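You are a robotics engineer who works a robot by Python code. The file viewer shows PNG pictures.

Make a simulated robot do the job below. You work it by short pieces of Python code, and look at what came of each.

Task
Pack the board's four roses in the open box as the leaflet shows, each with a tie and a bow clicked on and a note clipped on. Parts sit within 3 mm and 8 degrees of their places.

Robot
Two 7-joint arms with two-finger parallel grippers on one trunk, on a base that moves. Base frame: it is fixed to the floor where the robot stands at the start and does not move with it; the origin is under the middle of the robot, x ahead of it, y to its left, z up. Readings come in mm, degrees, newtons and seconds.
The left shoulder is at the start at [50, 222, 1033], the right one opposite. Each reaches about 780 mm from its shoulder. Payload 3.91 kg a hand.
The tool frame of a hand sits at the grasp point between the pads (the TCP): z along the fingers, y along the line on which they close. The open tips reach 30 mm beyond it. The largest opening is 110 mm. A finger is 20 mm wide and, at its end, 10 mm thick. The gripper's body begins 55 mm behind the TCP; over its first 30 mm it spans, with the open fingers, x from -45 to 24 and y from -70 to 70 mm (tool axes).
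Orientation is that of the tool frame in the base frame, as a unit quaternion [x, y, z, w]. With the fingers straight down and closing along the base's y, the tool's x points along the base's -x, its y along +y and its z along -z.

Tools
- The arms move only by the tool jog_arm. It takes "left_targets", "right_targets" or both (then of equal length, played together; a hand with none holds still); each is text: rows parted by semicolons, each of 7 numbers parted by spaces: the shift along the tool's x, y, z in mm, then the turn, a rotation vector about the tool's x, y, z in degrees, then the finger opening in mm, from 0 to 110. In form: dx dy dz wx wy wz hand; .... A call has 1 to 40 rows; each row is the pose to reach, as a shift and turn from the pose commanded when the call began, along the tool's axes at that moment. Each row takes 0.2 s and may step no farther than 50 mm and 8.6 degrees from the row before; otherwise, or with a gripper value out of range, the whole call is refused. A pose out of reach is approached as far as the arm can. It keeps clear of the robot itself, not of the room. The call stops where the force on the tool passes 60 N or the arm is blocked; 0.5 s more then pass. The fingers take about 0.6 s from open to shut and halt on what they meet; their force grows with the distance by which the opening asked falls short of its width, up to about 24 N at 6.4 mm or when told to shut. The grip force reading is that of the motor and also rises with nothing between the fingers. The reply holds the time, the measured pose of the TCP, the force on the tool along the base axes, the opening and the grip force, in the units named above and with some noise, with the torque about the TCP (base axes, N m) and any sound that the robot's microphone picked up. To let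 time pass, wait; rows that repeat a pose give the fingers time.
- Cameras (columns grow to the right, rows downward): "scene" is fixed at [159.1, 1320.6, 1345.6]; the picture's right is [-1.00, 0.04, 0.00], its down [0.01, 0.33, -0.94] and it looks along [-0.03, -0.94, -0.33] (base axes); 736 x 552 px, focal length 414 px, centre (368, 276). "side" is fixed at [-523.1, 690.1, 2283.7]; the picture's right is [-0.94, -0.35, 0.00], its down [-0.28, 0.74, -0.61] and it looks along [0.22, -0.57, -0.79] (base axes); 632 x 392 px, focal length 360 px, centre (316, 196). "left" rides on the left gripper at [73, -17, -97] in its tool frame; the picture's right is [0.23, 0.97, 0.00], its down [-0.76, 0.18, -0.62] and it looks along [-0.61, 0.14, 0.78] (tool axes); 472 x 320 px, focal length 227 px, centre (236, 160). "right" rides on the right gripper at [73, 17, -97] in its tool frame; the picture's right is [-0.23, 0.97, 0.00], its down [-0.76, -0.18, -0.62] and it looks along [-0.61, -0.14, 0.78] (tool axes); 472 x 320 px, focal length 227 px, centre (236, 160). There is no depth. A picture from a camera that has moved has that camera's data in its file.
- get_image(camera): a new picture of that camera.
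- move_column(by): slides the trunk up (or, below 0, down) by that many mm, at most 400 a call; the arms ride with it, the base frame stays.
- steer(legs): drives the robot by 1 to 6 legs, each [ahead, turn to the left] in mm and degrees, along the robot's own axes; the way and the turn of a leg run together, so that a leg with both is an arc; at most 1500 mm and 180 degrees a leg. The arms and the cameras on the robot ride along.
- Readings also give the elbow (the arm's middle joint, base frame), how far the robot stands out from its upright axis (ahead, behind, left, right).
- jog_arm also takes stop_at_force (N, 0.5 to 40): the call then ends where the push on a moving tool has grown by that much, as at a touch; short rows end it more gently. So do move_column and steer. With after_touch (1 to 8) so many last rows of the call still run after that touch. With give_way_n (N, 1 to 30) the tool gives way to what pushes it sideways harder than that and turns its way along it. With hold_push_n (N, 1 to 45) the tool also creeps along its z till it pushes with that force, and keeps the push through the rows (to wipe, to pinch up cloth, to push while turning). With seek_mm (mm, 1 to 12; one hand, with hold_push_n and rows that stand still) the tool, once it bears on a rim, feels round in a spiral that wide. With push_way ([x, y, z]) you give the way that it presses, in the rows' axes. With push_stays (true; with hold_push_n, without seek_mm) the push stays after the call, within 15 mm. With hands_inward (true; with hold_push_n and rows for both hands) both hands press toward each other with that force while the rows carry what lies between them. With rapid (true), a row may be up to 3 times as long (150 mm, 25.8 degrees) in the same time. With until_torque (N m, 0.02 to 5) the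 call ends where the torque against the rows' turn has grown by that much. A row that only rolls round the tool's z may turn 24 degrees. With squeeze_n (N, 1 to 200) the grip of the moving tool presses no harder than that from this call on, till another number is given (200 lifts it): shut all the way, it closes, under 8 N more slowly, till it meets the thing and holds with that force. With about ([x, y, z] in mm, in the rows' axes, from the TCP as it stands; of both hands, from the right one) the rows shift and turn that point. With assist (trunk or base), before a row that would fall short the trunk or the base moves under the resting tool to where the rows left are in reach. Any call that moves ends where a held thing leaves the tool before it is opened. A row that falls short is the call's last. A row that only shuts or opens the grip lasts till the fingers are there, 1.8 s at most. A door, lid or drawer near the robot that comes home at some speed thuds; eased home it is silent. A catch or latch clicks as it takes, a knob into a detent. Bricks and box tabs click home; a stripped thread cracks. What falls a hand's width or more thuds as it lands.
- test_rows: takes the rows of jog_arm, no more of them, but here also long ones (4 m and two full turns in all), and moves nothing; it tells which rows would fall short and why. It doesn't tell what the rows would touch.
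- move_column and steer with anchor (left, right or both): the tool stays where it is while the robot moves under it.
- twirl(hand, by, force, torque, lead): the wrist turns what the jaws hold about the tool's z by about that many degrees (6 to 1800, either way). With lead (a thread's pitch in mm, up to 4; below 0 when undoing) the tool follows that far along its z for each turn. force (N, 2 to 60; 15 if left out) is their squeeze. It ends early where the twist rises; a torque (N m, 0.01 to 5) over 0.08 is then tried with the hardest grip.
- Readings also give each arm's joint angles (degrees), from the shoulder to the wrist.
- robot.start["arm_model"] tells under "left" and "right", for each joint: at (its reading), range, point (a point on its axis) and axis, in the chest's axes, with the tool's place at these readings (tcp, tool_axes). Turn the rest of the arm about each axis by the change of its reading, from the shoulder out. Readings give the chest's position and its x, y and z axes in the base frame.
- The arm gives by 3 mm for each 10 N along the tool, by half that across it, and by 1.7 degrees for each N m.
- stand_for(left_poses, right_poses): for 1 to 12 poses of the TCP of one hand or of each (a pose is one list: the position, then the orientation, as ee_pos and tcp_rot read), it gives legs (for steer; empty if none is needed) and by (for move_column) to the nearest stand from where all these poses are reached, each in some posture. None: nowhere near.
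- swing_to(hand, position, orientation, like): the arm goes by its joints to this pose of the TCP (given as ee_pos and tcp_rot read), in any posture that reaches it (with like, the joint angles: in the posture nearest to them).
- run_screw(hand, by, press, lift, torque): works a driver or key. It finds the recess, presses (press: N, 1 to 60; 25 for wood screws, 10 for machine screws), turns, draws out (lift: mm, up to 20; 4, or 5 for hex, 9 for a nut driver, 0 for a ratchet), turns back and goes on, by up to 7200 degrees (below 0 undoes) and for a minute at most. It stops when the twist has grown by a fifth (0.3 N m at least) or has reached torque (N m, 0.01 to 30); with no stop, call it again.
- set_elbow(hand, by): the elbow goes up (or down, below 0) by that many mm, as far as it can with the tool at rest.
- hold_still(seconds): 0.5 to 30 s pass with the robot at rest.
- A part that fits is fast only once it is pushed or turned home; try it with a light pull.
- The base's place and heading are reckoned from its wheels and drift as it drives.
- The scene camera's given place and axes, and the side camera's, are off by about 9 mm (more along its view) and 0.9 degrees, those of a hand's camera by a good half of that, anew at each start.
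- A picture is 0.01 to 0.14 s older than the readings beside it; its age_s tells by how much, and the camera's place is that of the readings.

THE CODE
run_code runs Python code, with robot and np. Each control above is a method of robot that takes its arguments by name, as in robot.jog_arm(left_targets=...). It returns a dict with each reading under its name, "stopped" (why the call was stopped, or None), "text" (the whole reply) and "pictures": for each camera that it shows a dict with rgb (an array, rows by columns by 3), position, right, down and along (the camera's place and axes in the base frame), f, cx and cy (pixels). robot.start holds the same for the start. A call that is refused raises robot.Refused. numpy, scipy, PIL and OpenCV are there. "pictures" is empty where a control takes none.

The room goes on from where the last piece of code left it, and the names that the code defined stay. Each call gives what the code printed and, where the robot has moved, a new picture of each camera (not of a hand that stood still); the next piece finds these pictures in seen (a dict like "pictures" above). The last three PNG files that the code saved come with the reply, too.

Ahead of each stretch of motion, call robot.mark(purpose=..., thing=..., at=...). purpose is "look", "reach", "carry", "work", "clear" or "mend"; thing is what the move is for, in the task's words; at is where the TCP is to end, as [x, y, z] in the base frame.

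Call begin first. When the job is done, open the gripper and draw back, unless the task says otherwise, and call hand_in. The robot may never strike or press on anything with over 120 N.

Request:
begin()

```text
The code runs in /workdir/runs/start0.
clock: 0.0
left_ee_pos: [389.1, 105.5, 1100.1]
left_tcp_rot: [-0.001, 1.0, 0.0, 0.001]
left_wrist_force: [-0.9, 0.2, 0.1]
left_wrist_torque: [-0.01, -0.01, -0.02]
left_width: 110.1
left_grip_force: 0.1
left_joint angles: [116.7, 27.5, -75.5, 90.0, -63.9, 115.2, -108.4]
left_elbow: [291.5, 338.4, 1160.6]
right_ee_pos: [344.1, -211.5, 1130.2]
right_tcp_rot: [0.0, 1.0, 0.0, 0.0]
right_wrist_force: [-0.2, 0.1, 0.8]
right_wrist_torque: [-0.01, 0.0, -0.03]
right_width: 109.9
right_grip_force: 0.1
right_joint angles: [134.8, 47.0, -90.6, 99.0, -52.2, 115.2, -119.4]
right_elbow: [205.4, -427.2, 1189.3]
trunk travel left (down, up): [-275.0, 207.0]
robot x, y, heading: [1.7, -3.3, -0.2]
stands out: [435.0, 293.0, 410.0, 488.0]
chest position: [-0.3, -0.3, 1032.3]
chest axes: [[1.0, 0.0, 0.0], [0.0, 1.0, 0.0], [0.0, 0.0, 1.0]]
at 0 s; pictures: scene, right, left, side
```

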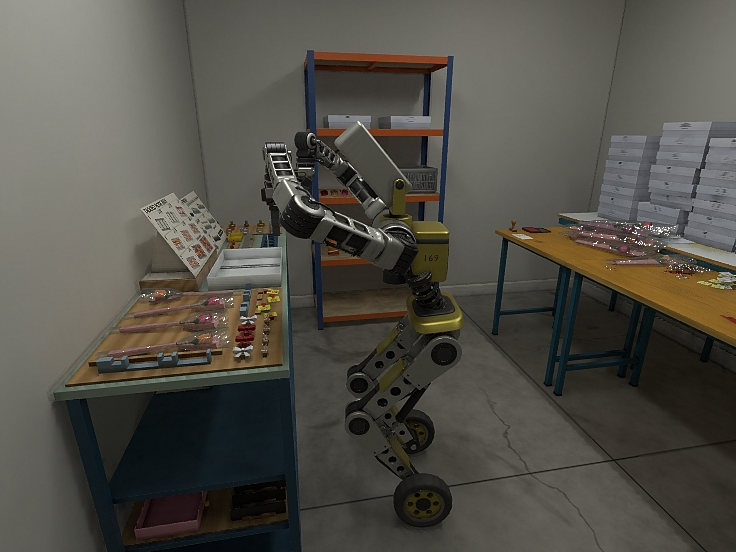

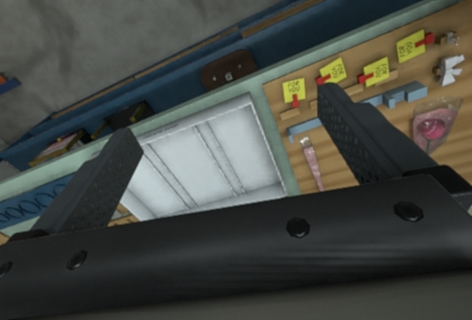

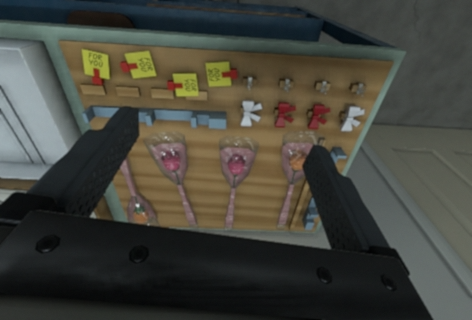

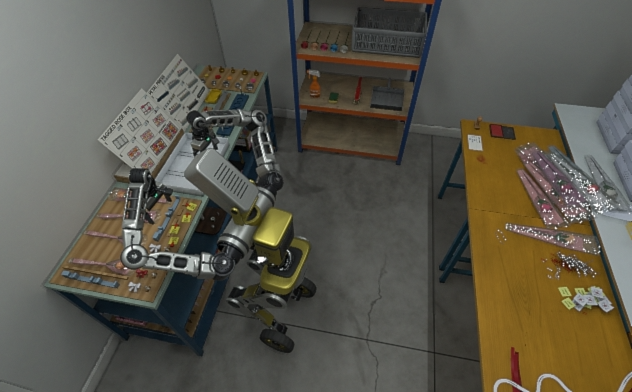

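```python
from PIL import Image
import cv2, json
print(robot.start.keys())
for k,v in robot.start.items():
    if k not in('pictures','text'): print(k, v)
for c,p in robot.start['pictures'].items():
    print(c,{k:(v if k!='rgb' else v.shape) for k,v in p.items()})
def crop(p,box,s,name):
    rgb=p['rgb'] if isinstance(p,dict) else p
    im=Image.fromarray(rgb).crop(box); im=im.resize((int(im.width*s),int(im.height*s)),Image.LANCZOS); im.save(name)
P=robot.start['pictures']
crop(P['scene'],(50,170,330,410),4,'a.png')
crop(P['side'],(40,40,280,320),4,'b.png')
crop(P['left'],(0,0,472,320),2.5,'c.png')
```

```text
dict_keys(['stopped', 'text', 'clock', 'left_ee_pos', 'left_tcp_rot', 'left_wrist_force', 'left_wrist_torque', 'left_width', 'left_grip_force', 'left_joint angles', 'left_elbow', 'right_ee_pos', 'right_tcp_rot', 'right_wrist_force', 'right_wrist_torque', 'right_width', 'right_grip_force', 'right_joint angles', 'right_elbow', 'trunk travel left (down, up)', 'robot x, y, heading', 'stands out', 'chest position', 'chest axes', 'pictures', 'arm_model'])
stopped None
clock 0.0
left_ee_pos [389.1, 105.5, 1100.1]
left_tcp_rot [-0.001, 1.0, 0.0, 0.001]
left_wrist_force [-0.9, 0.2, 0.1]
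left_wrist_torque [-0.01, -0.01, -0.02]
left_width 110.1
left_grip_force 0.1
left_joint angles [116.7, 27.5, -75.5, 90.0, -63.9, 115.2, -108.4]
left_elbow [291.5, 338.4, 1160.6]
right_ee_pos [344.1, -211.5, 1130.2]
right_tcp_rot [0.0, 1.0, 0.0, 0.0]
right_wrist_force [-0.2, 0.1, 0.8]
right_wrist_torque [-0.01, 0.0, -0.03]
right_width 109.9
right_grip_force 0.1
right_joint angles [134.8, 47.0, -90.6, 99.0, -52.2, 115.2, -119.4]
right_elbow [205.4, -427.2, 1189.3]
trunk travel left (down, up) [-275.0, 207.0]
robot x, y, heading [1.7, -3.3, -0.2]
stands out [435.0, 293.0, 410.0, 488.0]
chest position [-0.3, -0.3, 1032.3]
chest axes [[1.0, 0.0, 0.0], [0.0, 1.0, 0.0], [0.0, 0.0, 1.0]]
arm_model {'left': {'at': [116.73, 27.5, -75.46, 89.95, -63.89, 115.16, -108.4], 'range': [[-66.0, 170.0], [-23.0, 147.0], [-147.0, 147.0], [2.0, 144.0], [-164.0, 164.0], [-115.0, 115.0], [-172.0, 172.0]], 'point': [[50.0, 157.8, 0.0], [50.0, 222.2, 0.0], [120.7, 263.5, 35.6], [291.5, 342.5, 127.2], [333.8, 272.7, 174.4], [390.0, 104.6, 257.8], [390.0, 104.6, 202.8]], 'axis': [[0.0, -1.0, 0.0], [-0.4497, 0.0, 0.8932], [-0.7922, -0.4618, -0.3989], [0.5389, -0.2227, -0.8124], [-0.287, 0.8582, -0.4256], [0.9483, 0.3173, 0.0004], [-0.0005, 0.0004, 1.0]], 'slides': [False, False, False, False, False, False, False], 'tcp': [390.1, 104.5, 67.8], 'tool_axes': [[-1.0, -0.0017, -0.0005], [-0.0017, 1.0, -0.0004], [0.0005, -0.0004, -1.0]]}, 'right': {'at': [134.78, 46.98, -90.61, 99.01, -52.25, 115.16, -119.4], 'range': [[-66.0, 170.0], [-23.0, 147.0], [-147.0, 147.0], [2.0, 144.0], [-164.0, 164.0], [-115.0, 115.0], [-172.0, 172.0]], 'point': [[50.0, -157.8, 0.0], [50.0, -222.2, 0.0], [93.2, -287.5, 42.9], [204.6, -426.2, 153.2], [256.8, -365.8, 203.5], [343.8, -211.4, 286.9], [343.8, -211.4, 231.9]], 'axis':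 [[0.0, -1.0, 0.0], [0.7044, 0.0, -0.7098], [0.4843, -0.7311, 0.4806], [-0.6988, 0.0073, 0.7153], [0.4441, 0.7883, 0.4258], [-0.8712, 0.4909, -0.0002], [0.0005, 0.0006, -1.0]], 'slides': [False, False, False, False, False, False, False], 'tcp': [343.9, -211.3, 96.9], 'tool_axes': [[-1.0, 0.0001, -0.0005], [0.0001, 1.0, 0.0006], [0.0005, 0.0006, -1.0]]}}
scene {'position': array([ 159.1, 1320.6, 1345.6]), 'right': array([-0.9993,  0.0365,  0.    ]), 'down': array([ 0.0121,  0.3322, -0.9431]), 'along': array([-0.0344, -0.9425, -0.3324]), 'f': 413.8, 'cx': 368.0, 'cy': 276.0, 'age_s': 0.019, 'rgb': (552, 736, 3)}
right {'position': array([ 272. , -195.1, 1228.2]), 'right': array([ 0.2287,  0.9735, -0.0015]), 'down': array([ 0.7611, -0.1778,  0.6238]), 'along': array([ 0.607 , -0.1438, -0.7816]), 'f': 227.1, 'cx': 236.0, 'cy': 160.0, 'age_s': 0.024, 'rgb': (320, 472, 3)}
left {'position': array([ 318.2,   89. , 1195.9]), 'right': array([-0.227 ,  0.9739, -0.001 ]), 'down': array([0.7613, 0.1781, 0.6234]), 'along': array([ 0.6074,  0.1407, -0.7819]), 'f': 227.1, 'cx': 236.0, 'cy': 160.0, 'age_s': 0.024, 'rgb': (320, 472, 3)}
side {'position': array([-523.1,  690.1, 2283.7]), 'right': array([-0.9354, -0.3535,  0.    ]), 'down': array([-0.2792,  0.739 , -0.6131]), 'along': array([ 0.2167, -0.5735, -0.79  ]), 'f': 359.7, 'cx': 316.0, 'cy': 196.0, 'age_s': 0.042, 'rgb': (392, 632, 3)}
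at 0 s; pictures: a.png, b.png, c.png
```

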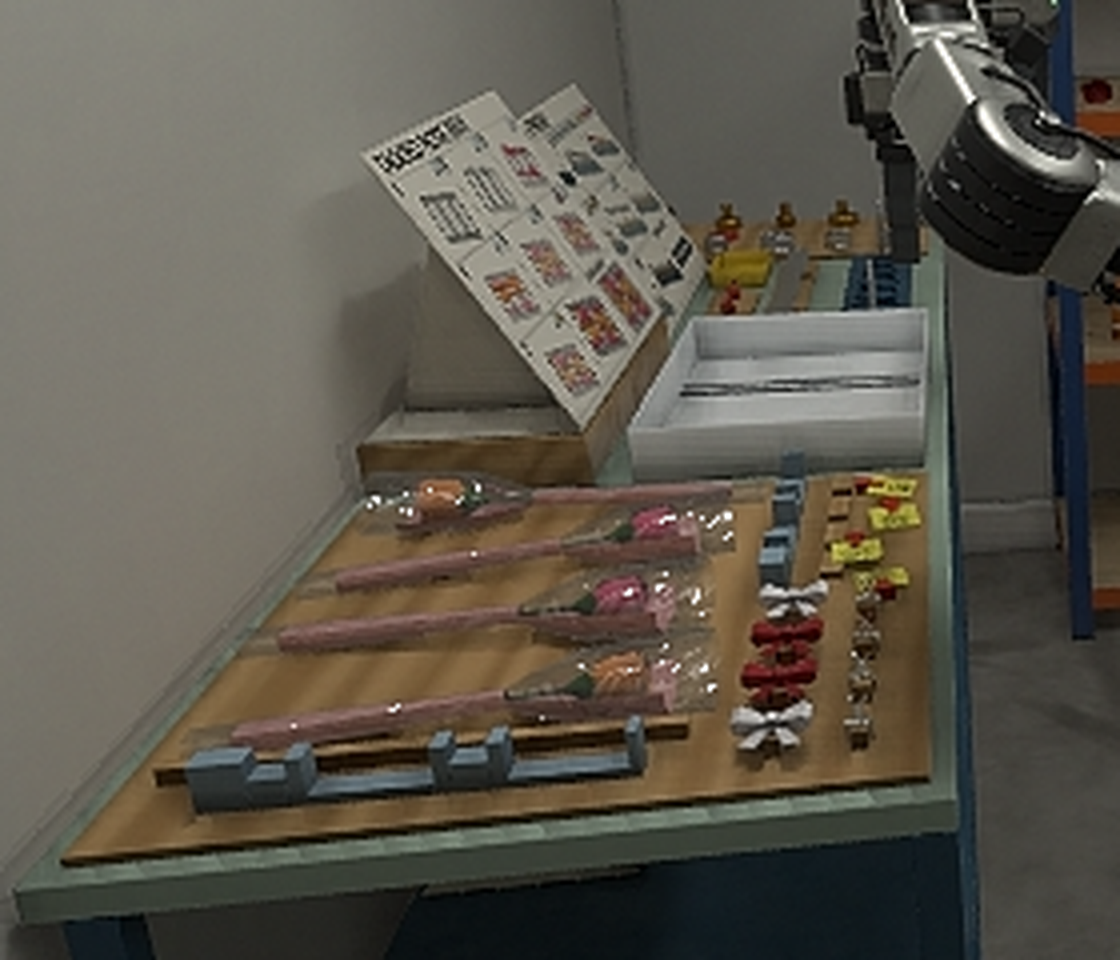

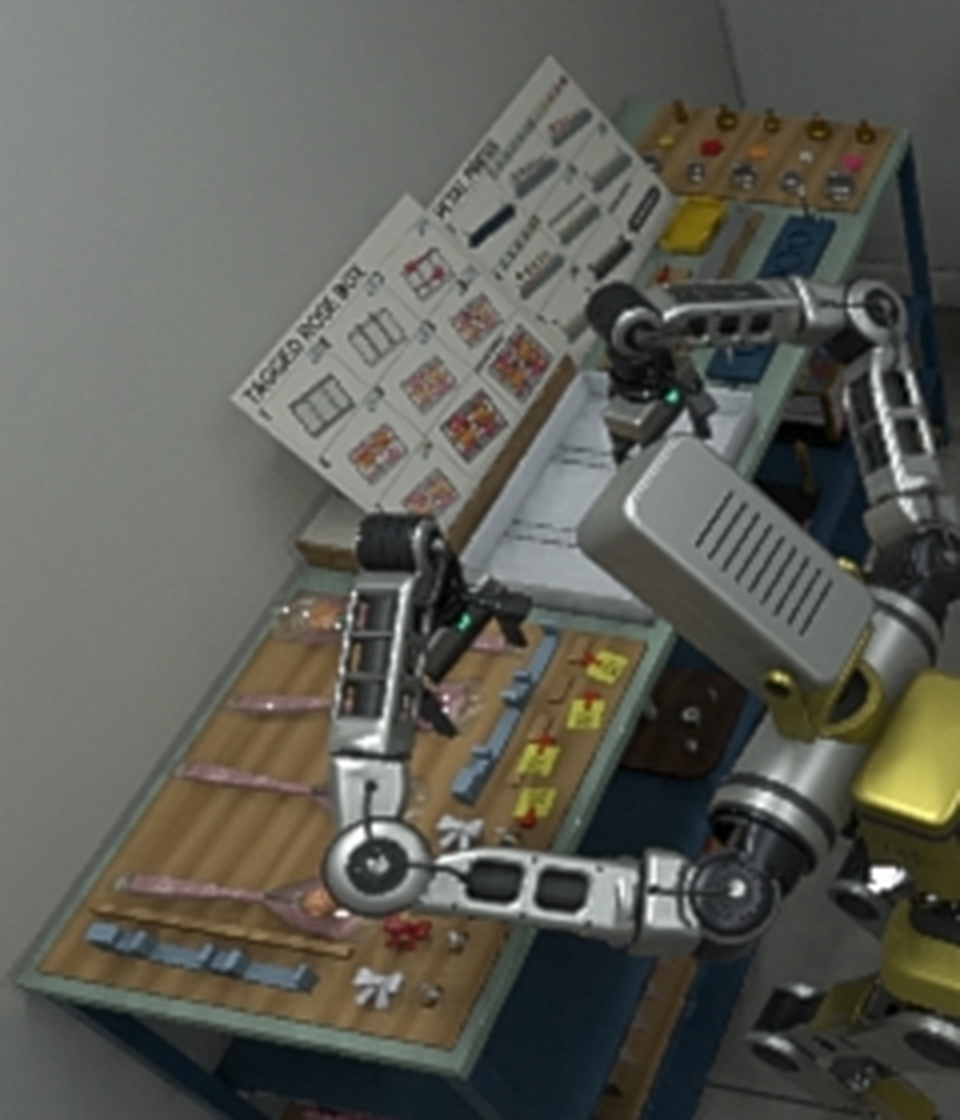

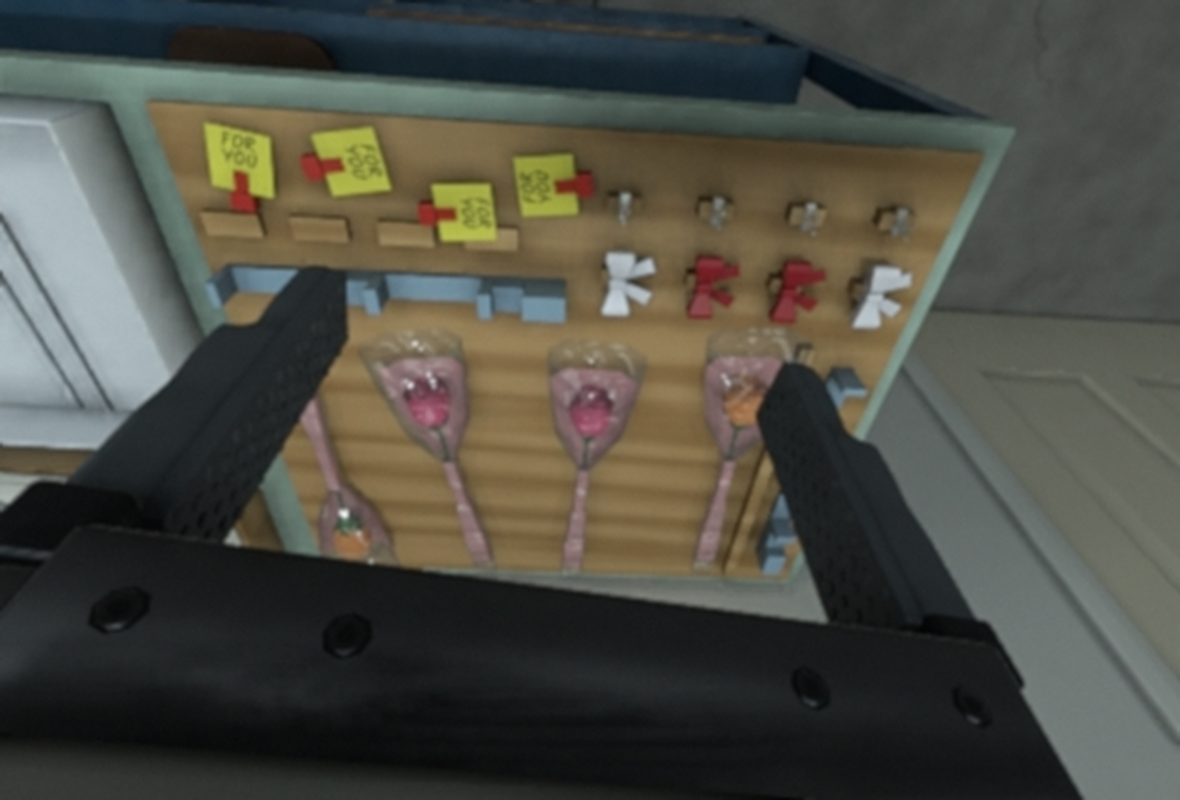

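```python
from scipy.spatial.transform import Rotation as Rot
np.set_printoptions(precision=2,suppress=True,linewidth=150)
def ray(p,u,v):
    d=np.array(p['along'])+np.array(p['right'])*(u-p['cx'])/p['f']+np.array(p['down'])*(v-p['cy'])/p['f']
    return np.array(p['position'],float),d/np.linalg.norm(d)
def onz(p,u,v,z):
    o,d=ray(p,u,v); return o+d*(z-o[2])/d[2]
def proj(p,X):
    X=np.asarray(X,float)-p['position']; z=X@p['along']
    return np.stack([p['cx']+p['f']*(X@p['right'])/z,p['cy']+p['f']*(X@p['down'])/z],-1)
def tri(*obs):
    A=np.zeros((3,3));b=np.zeros(3);R=[]
    for p,u,v in obs:
        o,d=ray(p,u,v);M=np.eye(3)-np.outer(d,d);A+=M;b+=M@o;R.append((o,M))
    X=np.linalg.solve(A,b)
    return X,[round(float(np.linalg.norm(M@(X-o))),1) for o,M in R]
def avg(cam,n=6):
    ps=[robot.get_image(camera=cam) for i in range(n)]
    ps=[p['pictures'][cam] for p in ps]
    q=dict(ps[-1]); q['rgb']=np.clip(np.mean([p['rgb'].astype(float) for p in ps],0)+.5,0,255).astype(np.uint8)
    for k in('position','right','down','along'): q[k]=np.mean([p[k] for p in ps],0)
    return q
S0={c:avg(c) for c in ('scene','side','left','right')}
sc,sd=P['scene'],P['side']
def a(x,y): return (sc,50+x/4,170+y/4)
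def b(x,y): return (sd,40+x/4,40+y/4)
print('leaflet TL',tri(a(360,153),b(231,401)))
print('leaflet TR',tri(a(495,91),b(409,192)))
print('table near-left corner',tri(a(955,795),b(462,1078)))
print('table far-left',tri(a(14,890),b(20,980)))
print('board near-left',tri(a(930,777),b(458,1045)))
print('board far-left',tri(a(62,858),b(40,972)))
print('board near-left L',tri(a(930,777),b(458,1045),(P['left'],980/2.5,153/2.5)))
print('board near-right',tri(a(925,472),b(652,628),(P['left'],150/2.5,102/2.5)))
crop(S0['scene'],(130,180,240,290),9,'a.png')
crop(S0['side'],(90,50,220,180),8,'b.png')
crop(S0['right'],(0,0,472,320),2.5,'c.png')
```

```text
leaflet TL (array([ 889.02, -119.39, 1094.98]), [2.2, 2.2])
leaflet TR (array([ 945.99, -535.01, 1092.08]), [6.8, 6.8])
table near-left corner (array([320.78, 408.64, 775.4 ]), [5.8, 5.8])
table far-left (array([844.52, 491.69, 778.28]), [3.8, 3.8])
board near-left (array([344.05, 380.24, 773.58]), [2.3, 2.3])
board far-left (array([822.7, 478.1, 789.3]), [4.9, 4.9])
board near-left L (array([352.55, 379.53, 771.88]), [6.6, 8.8, 14.2])
board near-right (array([ 451.56, -185.31,  771.66]), [11.7, 3.8, 13.8])
at 0 s; pictures: a.png, b.png, c.png
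```

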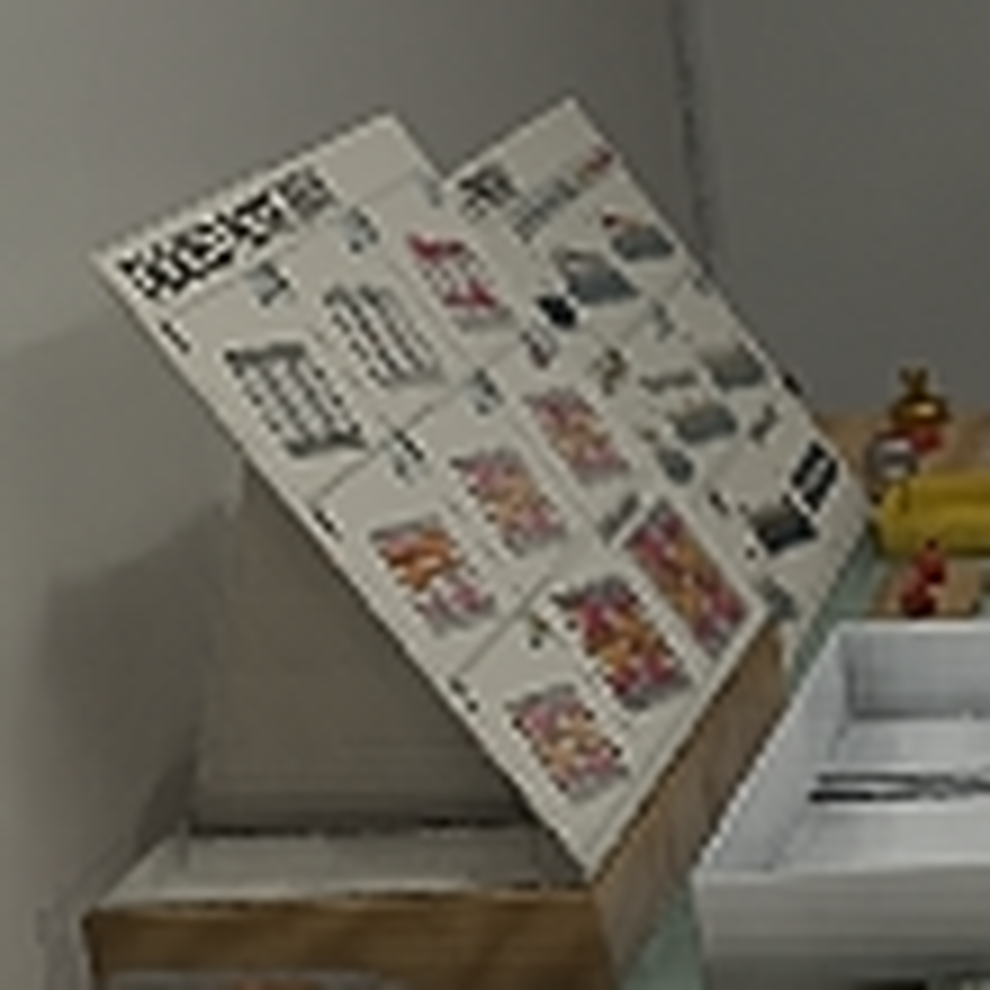

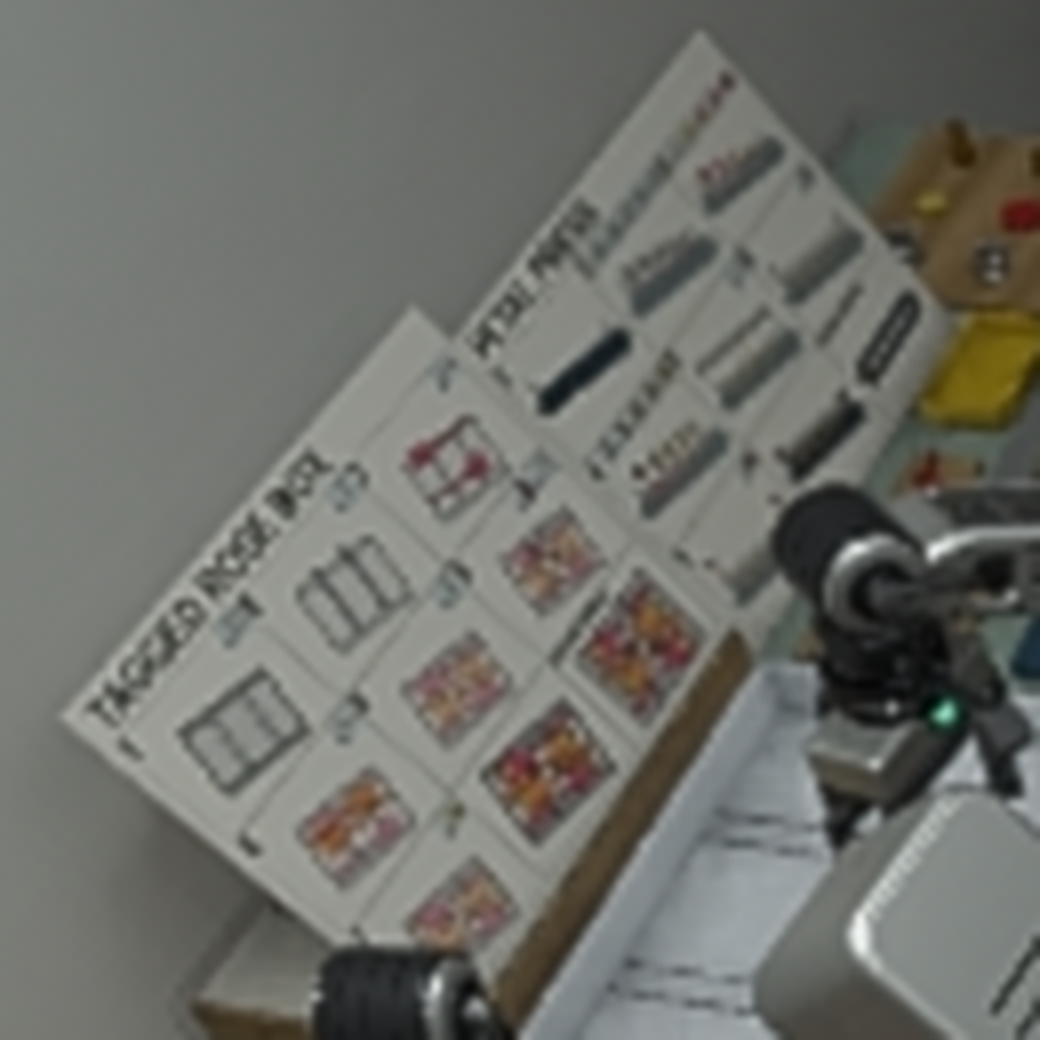

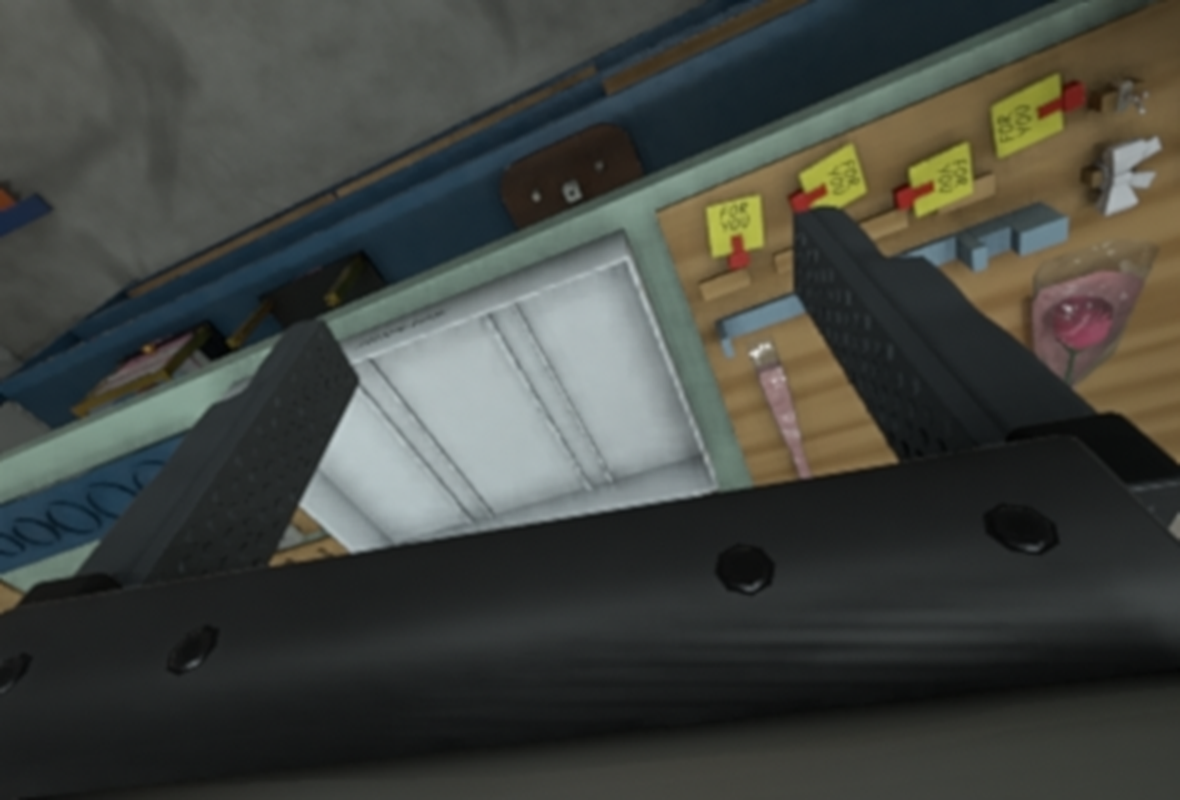

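```python
def topview(p,x0,x1,y0,y1,z,s=1.0,grid=50,name=None,ang=0):
    # picture up = +x, picture left = +y (in a frame turned by ang about the origin)
    H=int((x1-x0)*s);W=int((y1-y0)*s)
    xs=x1-(np.arange(H)+.5)/s; ys=y1-(np.arange(W)+.5)/s
    X,Y=np.meshgrid(xs,ys,indexing='ij')
    c,sn=np.cos(np.radians(ang)),np.sin(np.radians(ang))
    uv=proj(p,np.stack([c*X-sn*Y,sn*X+c*Y,np.full_like(X,z)],-1)).astype(np.float32)
    im=cv2.remap(p['rgb'],uv[...,0]-.5,uv[...,1]-.5,cv2.INTER_CUBIC)
    if grid:
        for gx in np.arange(np.ceil(x0/grid)*grid,x1,grid):
            r=int((x1-gx)*s); cv2.line(im,(0,r),(10,r),(0,255,0),1); cv2.putText(im,'%d'%gx,(12,r+4),0,0.4,(0,255,0),1)
            for gy in np.arange(np.ceil(y0/grid)*grid,y1,grid):
                cv2.circle(im,(int((y1-gy)*s),r),1,(0,255,0),-1)
        for gy in np.arange(np.ceil(y0/grid)*grid,y1,grid):
            cc=int((y1-gy)*s); cv2.line(im,(cc,0),(cc,10),(0,255,0),1); cv2.putText(im,'%d'%gy,(cc-12,22),0,0.4,(0,255,0),1)
    if name: Image.fromarray(im).save(name)
    return im
topview(S0['left'],300,950,-400,550,775,1.4,name='a.png')
topview(S0['right'],300,950,-700,250,775,1.4,name='b.png')
L,Rr=S0['left'],S0['right']
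def l(x,y): return (L,x/2.5,y/2.5)
def r(x,y): return (Rr,x/2.5,y/2.5)
print('board corner',tri(l(150,102),r(657,212)))
for n,A,B in [('note1',(240,158),(735,226)),('note2',(352,161),(835,180)),('note3',(465,212),(941,178)),('note4',(546,185),(1026,115)),
  ('clip1',(243,203),(739,259)),('clip2',(312,167),(801,202)),('clip3',(428,213),(906,197)),('clip4',(585,184),(1074,96)),
  ('block1',(232,224),(724,285)),('tie1',(625,205),(1131,95)),('bow1',(622,283),(1123,178)),('rose',(428,405),(1085,323)),('rackend',(545,305),(1041,235)),('boxcorner',(50,122),(630,252))]:
    print(n,tri(l(*A),r(*B)))
print('leaflet BR',tri((sd,182.3,128.1),(sc,215.3,248.3)))
print('knee',onz(sc,347,385,560), 'wheel',tri((sc,422,500),(sd,277,340)))
crop(S0['scene'],(260,280,500,540),4,'c.png')
```

```text
board corner (array([ 457.91, -181.52,  768.67]), [7.8, 7.8])
note1 (array([ 478.47, -121.72,  780.44]), [7.0, 7.0])
note2 (array([459.65, -44.71, 783.94]), [8.8, 8.8])
note3 (array([477.09,  34.57, 784.17]), [9.2, 9.2])
note4 (array([445.22,  88.59, 781.8 ]), [9.5, 9.5])
clip1 (array([ 507.19, -121.14,  785.56]), [8.3, 8.3])
clip2 (array([469.55, -70.89, 786.47]), [8.4, 8.4])
clip3 (array([484.05,   8.8 , 786.55]), [8.2, 8.2])
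clip4 (array([437.39, 115.22, 786.46]), [8.9, 8.9])
block1 (array([ 530.15, -134.69,  779.69]), [6.9, 6.9])
tie1 (array([441.49, 144.88, 797.99]), [8.8, 8.8])
bow1 (array([499.85, 157.92, 799.47]), [8.1, 8.1])
rose (array([515.16,  46.93, 949.94]), [13.7, 13.7])
rackend (array([527.65, 103.86, 808.29]), [7.3, 7.3])
boxcorner (array([ 463.89, -207.96,  822.38]), [8.5, 8.5])
leaflet BR (array([ 804.02, -563.3 ,  828.94]), [3.2, 3.2])
knee [185.48 161.66 560.  ] wheel (array([-81.09, 178.32,  73.73]), [1.8, 1.8])
at 0 s; pictures: a.png, b.png, c.png
```

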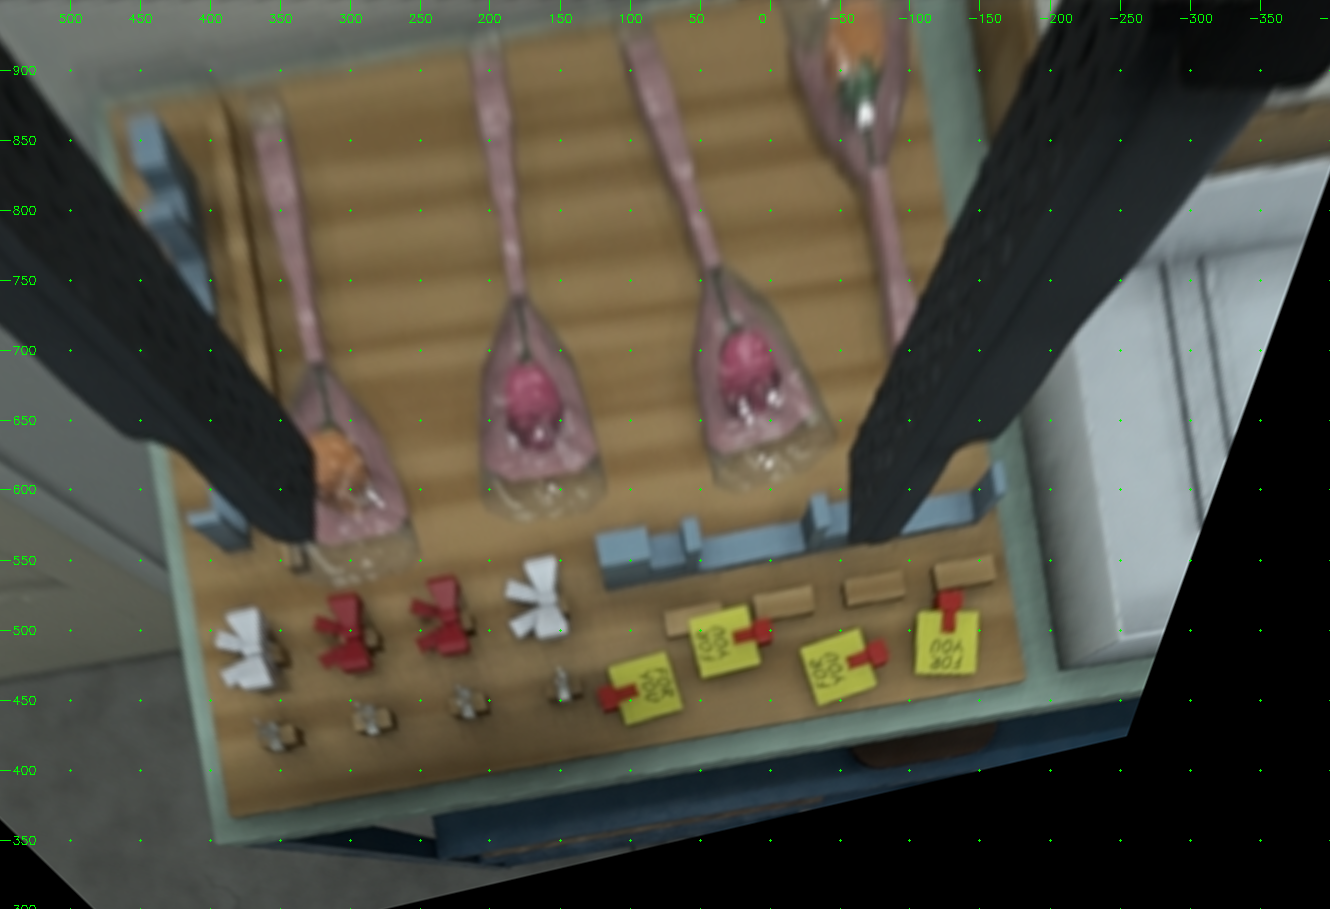

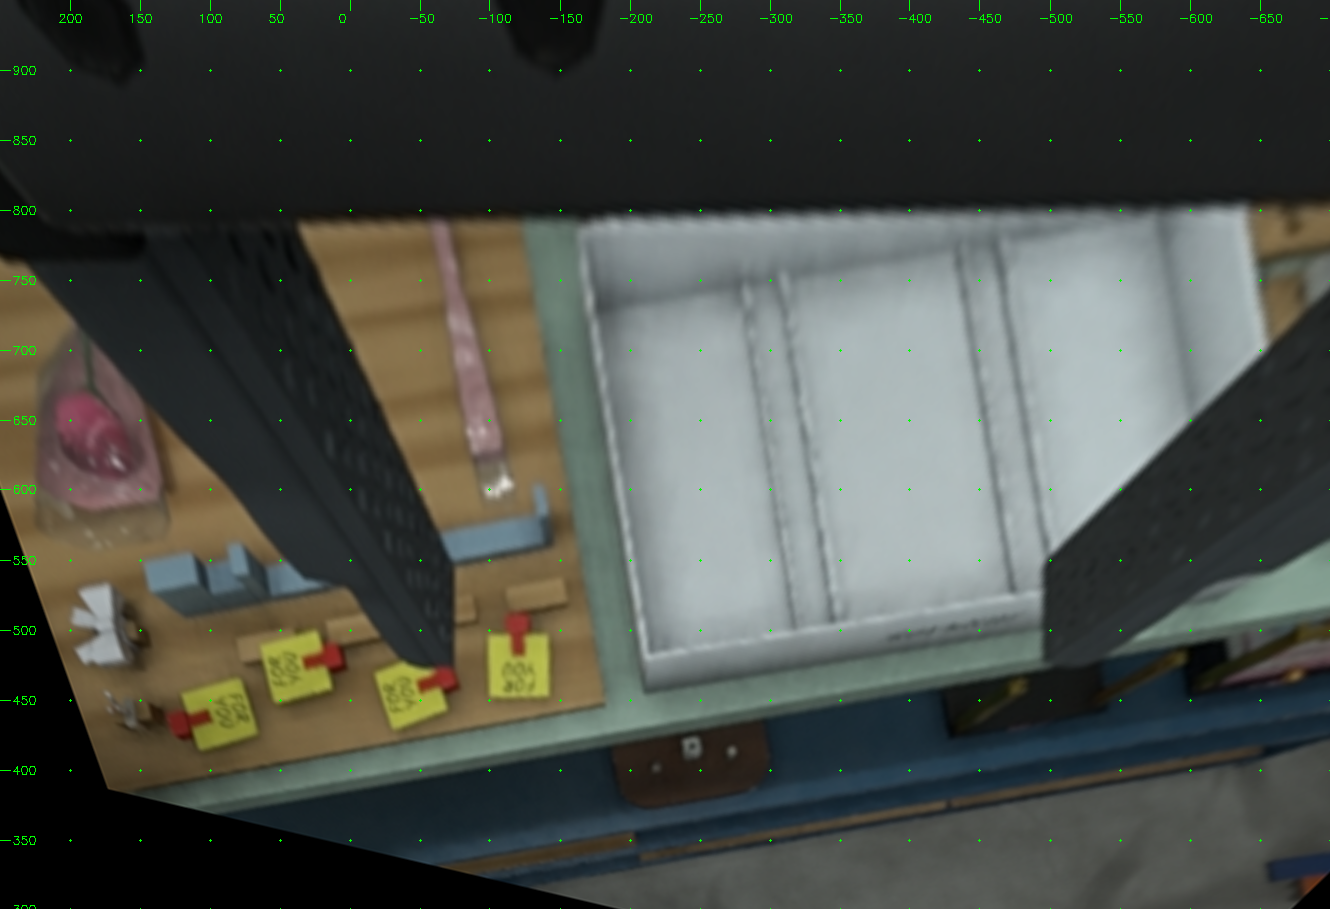

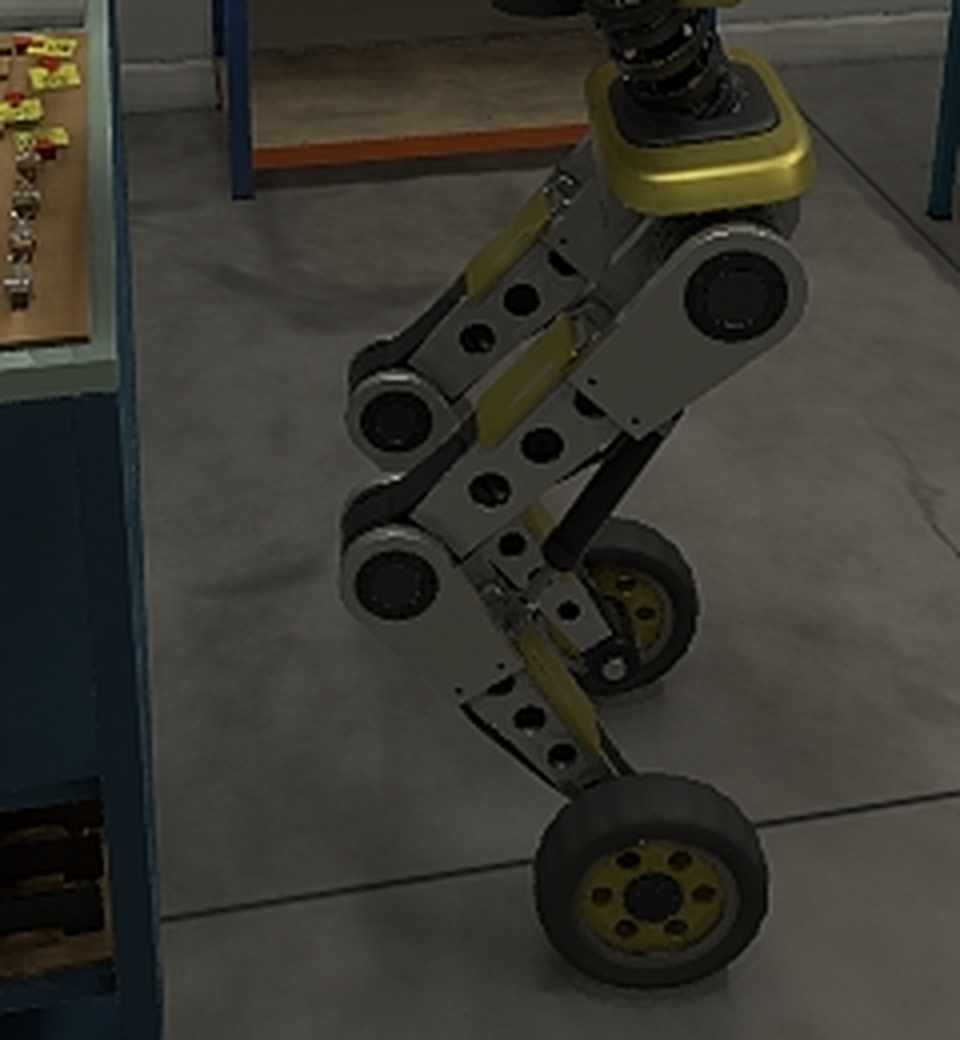

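```python
crop(S0['side'],(140,200,340,380),5,'a.png')
crop(S0['scene'],(40,340,340,552),4,'b.png')
def ony(p,u,v,y):
    o,d=ray(p,u,v); return o+d*(y-o[1])/d[1]
for y in (100,150,200,250): print(y,'L knee c',ony(sc,359.3,426.3,y),'front',ony(sc,345,424,y),'R knee',ony(sc,359,385,-y),'wheel',ony(sc,423.3,505,y))
AM=robot.start['arm_model']
def fk(q,hand='right',allpts=False):
    m=AM[hand]; T=np.eye(4); pts=[];axs=[]
    for i in range(7):
        p=np.array(m['point'][i]);ax=np.array(m['axis'][i]);ax=ax/np.linalg.norm(ax)
        pts.append(T[:3,:3]@p+T[:3,3]);axs.append(T[:3,:3]@ax)
        Ri=Rot.from_rotvec(ax*np.radians(q[i]-m['at'][i])).as_matrix()
        Ti=np.eye(4);Ti[:3,:3]=Ri;Ti[:3,3]=p-Ri@p;T=T@Ti
    pos=T[:3,:3]@np.array(m['tcp'])+T[:3,3]; R=T[:3,:3]@np.array(m['tool_axes']).T
    return (pos,R,np.array(pts),np.array(axs)) if allpts else (pos,R)
print(fk([0,0,0,2,0,0,0],allpts=True))
print(fk([90,0,0,90,0,0,0],allpts=True))
import inspect
print([m for m in dir(robot) if not m.startswith('_')])
```

```text
100 L knee c [145.75 100.   344.09] front [196.75 100.   355.61] R knee [ 143.37 -100.    381.44] wheel [-102.01  100.    -37.8 ]
150 L knee c [146.3  150.   385.12] front [195.21 150.   396.16] R knee [ 142.81 -150.    347.5 ] wheel [-91.32 150.    18.87]
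200 L knee c [146.85 200.   426.14] front [193.67 200.   436.72] R knee [ 142.26 -200.    313.57] wheel [-80.62 200.    75.54]
250 L knee c [147.39 250.   467.17] front [192.13 250.   477.27] R knee [ 141.7  -250.    279.63] wheel [-69.92 250.   132.2 ]
(array([  66.79, -222.17, -776.13]), array([[-1.  ,  0.  ,  0.03],
       [ 0.  ,  1.  , -0.  ],
       [-0.03, -0.  , -1.  ]]), array([[  50.  , -157.8 ,    0.  ],
       [  50.  , -222.2 ,    0.  ],
       [  50.02, -222.24,  -89.28],
       [  70.  , -222.27, -297.64],
       [  53.25, -222.21, -390.5 ],
       [  60.09, -222.18, -586.25],
       [  62.05, -222.19, -641.21]]), array([[ 0.  , -1.  ,  0.  ],
       [-1.  ,  0.  , -0.  ],
       [ 0.  ,  0.  , -1.  ],
       [ 0.  , -1.  , -0.  ],
       [ 0.03,  0.  , -1.  ],
       [ 0.  , -1.  , -0.  ],
       [ 0.03, -0.  , -1.  ]]))
(array([ 367.55, -222.16,  498.09]), array([[ 1., -0.,  0.],
       [ 0.,  1.,  0.],
       [-0., -0.,  1.]]), array([[  50.  , -157.8 ,    0.  ],
       [  50.  , -222.2 ,    0.  ],
       [ 139.28, -222.24,    0.02],
       [ 347.64, -222.27,   20.  ],
       [ 367.62, -222.2 ,  112.22],
       [ 367.62, -222.17,  308.09],
       [ 367.58, -222.18,  363.09]]), array([[ 0., -1.,  0.],
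       [ 0.,  0., -1.],
       [ 1.,  0.,  0.],
       [ 0., -1.,  0.],
       [-0.,  0.,  1.],
       [ 0., -1.,  0.],
       [ 0.,  0.,  1.]]))
['Refused', 'start']
at 0 s; pictures: a.png, b.png
```

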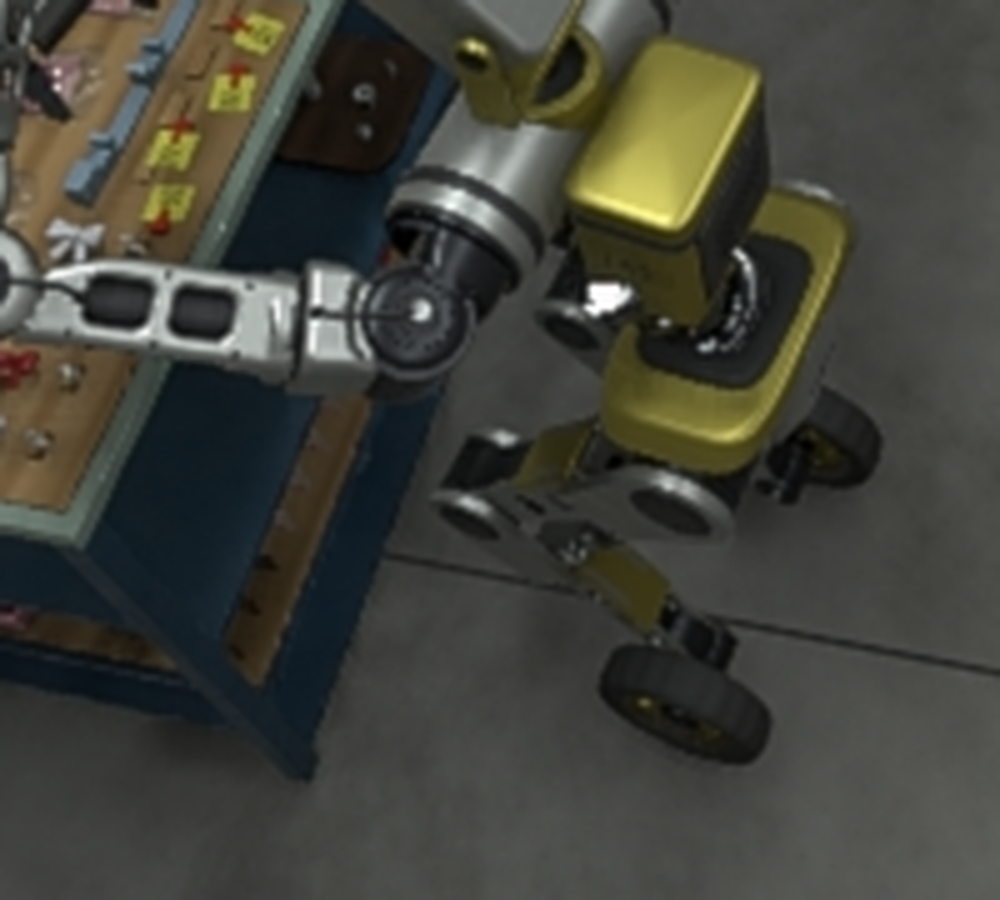

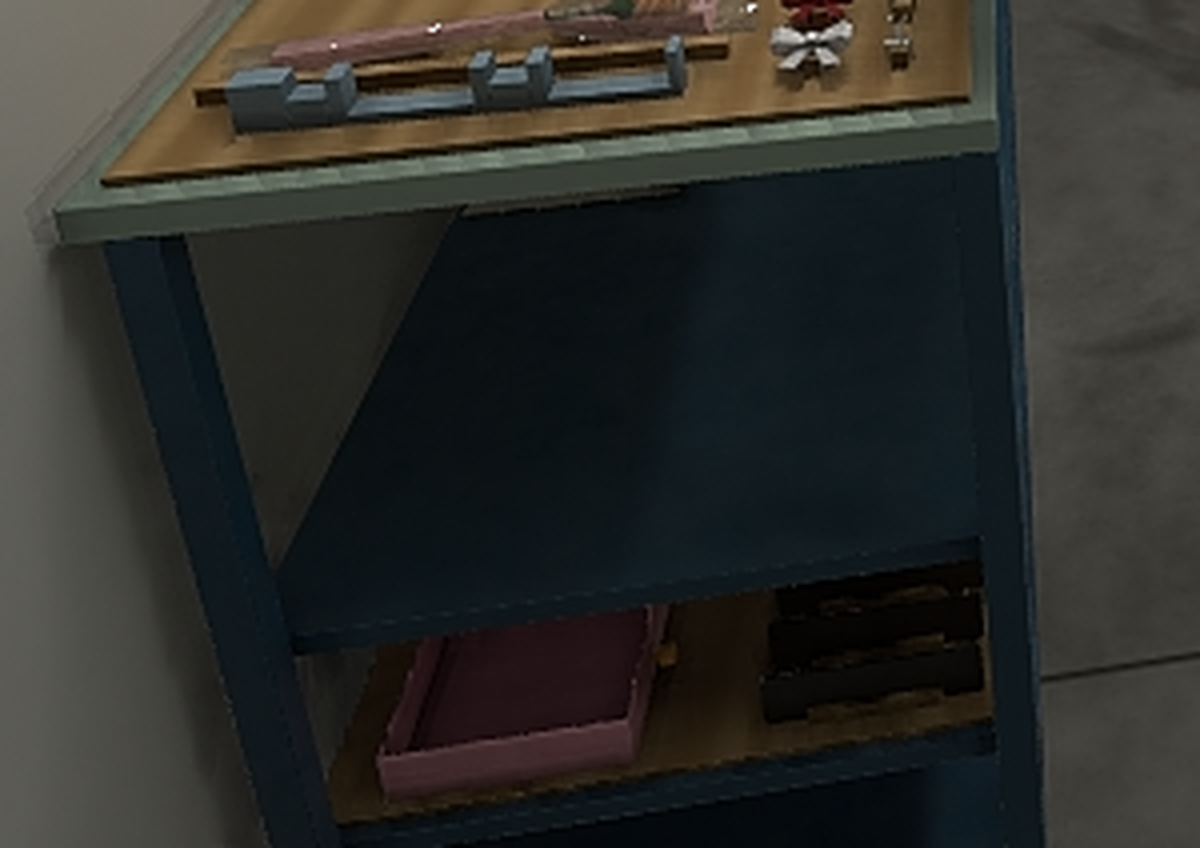

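```python
from scipy.optimize import least_squares
from scipy.spatial.transform import Slerp
TA=9.3
def Rz(d): return Rot.from_euler('z',d,degrees=True).as_matrix()
RD=np.diag([-1.,1,-1])
def ori(yaw,pitch=0,roll=0):
    # yaw: way the hand camera looks; pitch>0: fingers swing that way
    return Rz(yaw)@Rot.from_euler('y',-pitch,degrees=True).as_matrix()@Rot.from_euler('x',roll,degrees=True).as_matrix()@RD
def T2B(u,v,z): return Rz(TA)@np.array([u+403,v,z])
def B2T(X): 
    t=Rz(-TA)@np.asarray(X,float); t[0]-=403; return t
def state(n=4):
    rs=[robot.get_image(camera='side') for i in range(n)]
    return rs
r=robot.get_image(camera='right'); print(r.keys()); print(r['text'])
def ik(pos,R,base,hz,q0,hand='right'):
    Rb=Rz(base[2]); pc=Rb.T@(np.array(pos)-np.array([base[0],base[1],hz])); Rc=Rb.T@R
    lo,hi=np.array(AM[hand]['range']).T
    def f(q):
        p,Rq=fk(q,hand); return np.r_[p-pc,200*Rot.from_matrix(Rq@Rc.T).as_rotvec(),0.004*(q-q0)]
    s=least_squares(f,np.clip(q0,lo+3.1,hi-3.1),bounds=(lo+3,hi-3),max_nfev=60)
    return s.x,np.linalg.norm(s.fun[:6])
q0=np.array([80,60,-60,60,-40,80,-60.])
bx=T2B(-290,-90,0); print(bx)
tg={'rackA':(144,-109,790,90),'rackA-':(144,-109,790,-90),'rackB':(354,298,790,0),'r1':(329,205,790,0),'r4':(404,-207,790,0),'tie4':(60,280,800,0),'tie4b':(60,280,800,90),'note1':(50,-200,790,0),'note1up':(50,-200,860,0),'boxfr':(260,-590,810,-90),'boxfr+':(260,-590,810,90),'boxc':(160,-575,800,0),'boxup':(160,-575,950,0)}
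for rel in (20,55,85):
    print('rel',rel)
    for k,(u,v,z,yw) in tg.items():
        q,e=ik(T2B(u,v,z),ori(TA+yw),(bx[0],bx[1],TA+rel),1090,q0)
        print('  ',k,np.round(q),round(e,1))
```

```text
dict_keys(['stopped', 'text', 'taken', 'pictures'])
taken
[126.06 -70.56   0.  ]
rel 20
   rackA [  50.   41.  -62.  109. -118.   99.  169.] 0.0
   rackA- [  70.   45.  -87.  109. -107.   84.   -5.] 0.0
   rackB [  78.  -20.  -90.   14.  -99.   54. -125.] 152.0
   r1 [  79.  -20.  -89.    8.  -97.   64. -131.] 86.5
   r4 [  80.   19.  -98.   14.  -82.   78. -166.] 0.0
   tie4 [  75.  -20.  -90.   50. -105.   75.  -89.] 52.1
   tie4b [ 75. -20. -90.  50.  75. -75.   1.] 52.1
   note1 [  64.   65.  -89.  136. -114.   82.  -88.] 0.0
   note1up [  71.   67.  -80.  141. -100.   91.  -87.] 0.0
   boxfr [ 65.  82. -80.  57. -85.  76. -97.] 0.0
   boxfr+ [ 66.  82. -81.  57. -84.  76.  83.] 0.0
   boxc [  75.  103.  -98.   91.  -90.   67. -169.] 14.4
   boxup [  85.  106.  -77.   94.  -90.   98. -169.] 17.3
rel 55
   rackA [  -2.  108.  -37.  136. -107.   50. -169.] 0.0
   rackA- [  58.  100.  -89.  136. -109.   65.    5.] 0.0
   rackB [  80.   11. -102.    8.  -78.   70. -128.] 47.8
   r1 [  81.   29.  -96.   36.  -86.   77. -118.] 0.0
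   r4 [  58.   92.  -82.   72.  -81.   68. -146.] 0.0
   tie4 [ 82.  19. -97.  75. -95.  79. -68.] 0.0
   tie4b [  83.   19.  -99.   75.  -94.   78. -158.] 0.0
   note1 [  81.  125. -124.  141. -111.   62. -107.] 48.5
   note1up [ 102.  136. -111.  141.  -92.   94. -118.] 70.0
   boxfr [  83.  128. -117.   53.  -65.   67. -116.] 0.0
   boxfr+ [   8.  103. -131.   53. -142.  -58. -157.] 0.0
   boxc [  66.  144. -121.   95.  -86.   43. -169.] 55.6
   boxup [  91.  144.  -81.   85.  -99.  108. -169.] 89.2
rel 85
   rackA [  28.  135. -111.  139. -128.   16. -161.] 0.0
   rackA- [  47.  141. -117.  139. -113.   29.   -2.] 0.0
   rackB [  73.   64.  -87.   42.  -86.   76. -118.] 0.0
   r1 [  61.   86.  -80.   76.  -87.   71. -106.] 0.0
   r4 [  81.  132. -116.   70.  -71.   62. -163.] 0.0
   tie4 [  68.   67.  -83.  108. -102.   80.  -54.] 0.0
   tie4b [  71.   68.  -86.  108. -101.   79. -143.] 0.0
   note1 [  14.  118. -141.  141.  -68.  -35. -149.] 16.5
   note1up [  24.  144. -136.  141.  -52.    1. -169.] 54.9
   boxfr [  98.  144. -144.    5.  -44.   74. -145.] 32.2
   boxfr+ [ -63.   46. -144.   31.  -51.  -82. -161.] 39.6
   boxc [  68.  144. -144.   68.  -71.   55. -169.] 164.9
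   boxup [  35.  144. -144.   89.  -58.   36. -169.] 171.0
at 0 s; pictures: none, as the robot has not moved
```

```python
LOG=[]   # every picture with the readings beside it
CUR={'r':robot.start}
def keep(r,tag):
    CUR['r']=r
    print(tag,'| stopped:',r['stopped'],'| t',r['clock'])
    print('  R',r['right_ee_pos'],r['right_tcp_rot'],'F',r['right_wrist_force'],'T',r['right_wrist_torque'],'w',r['right_width'],'g',r['right_grip_force'],'q',r['right_joint angles'])
    return r
robot.mark(purpose='reach',thing='board with the roses, box and leaflet',at=[513,102,1180])
r=keep(robot.move_column(by=50),'col')
r=keep(robot.steer(legs=[[130,-18],[0,67]]),'steer')
print(r['text'])
```

```text
col | stopped: None | t 1.2
  R [343.4, -211.4, 1179.6] [0.0, 1.0, 0.0, 0.0] F [0.0, -0.8, 0.2] T [0.0, 0.0, -0.02] w 109.9 g 0.1 q [134.7, 47.0, -90.5, 98.9, -52.3, 115.3, -119.4]
steer | stopped: stopped in leg 1: the robot was blocked (the scanner: something stands in the base's way); the commanded pose is now the measured one | t 6.5
  R [379.4, -303.4, 1180.4] [0.126, 0.992, 0.0, -0.001] F [0.5, -0.4, 0.3] T [0.03, -0.03, 0.0] w 109.9 g 0.2 q [134.8, 46.9, -90.5, 98.8, -52.3, 115.3, -119.4]
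clock: 6.5
left_ee_pos: [502.4, -8.6, 1151.2]
left_tcp_rot: [0.125, 0.992, 0.001, 0.001]
left_wrist_force: [-0.1, 0.4, 0.5]
left_wrist_torque: [-0.02, -0.01, -0.02]
left_width: 110.1
left_grip_force: 0.1
left_joint angles: [116.9, 27.5, -75.6, 89.8, -63.8, 115.2, -108.5]
left_elbow: [467.1, 245.7, 1211.8]
right_ee_pos: [379.4, -303.4, 1180.4]
right_tcp_rot: [0.126, 0.992, 0.0, -0.001]
right_wrist_force: [0.5, -0.4, 0.3]
right_wrist_torque: [0.03, -0.03, 0.0]
right_width: 109.9
right_grip_force: 0.2
right_joint angles: [134.8, 46.9, -90.5, 98.8, -52.3, 115.3, -119.4]
right_elbow: [191.1, -477.1, 1235.3]
trunk travel left (down, up): [-324.0, 158.0]
robot x, y, heading: [98.8, -10.4, -14.3]
stands out: [435.0, 293.0, 410.0, 488.0]
chest position: [100.5, -12.2, 1082.0]
chest axes: [[0.968, -0.2511, 0.0], [0.2511, 0.968, 0.0], [0.0, 0.0, 1.0]]
stops so far: 1
stopped in leg 1: the robot was blocked (the scanner: something stands in the base's way); the commanded pose is now the measured one
at 7 s; pictures: scene, right, left, side
```

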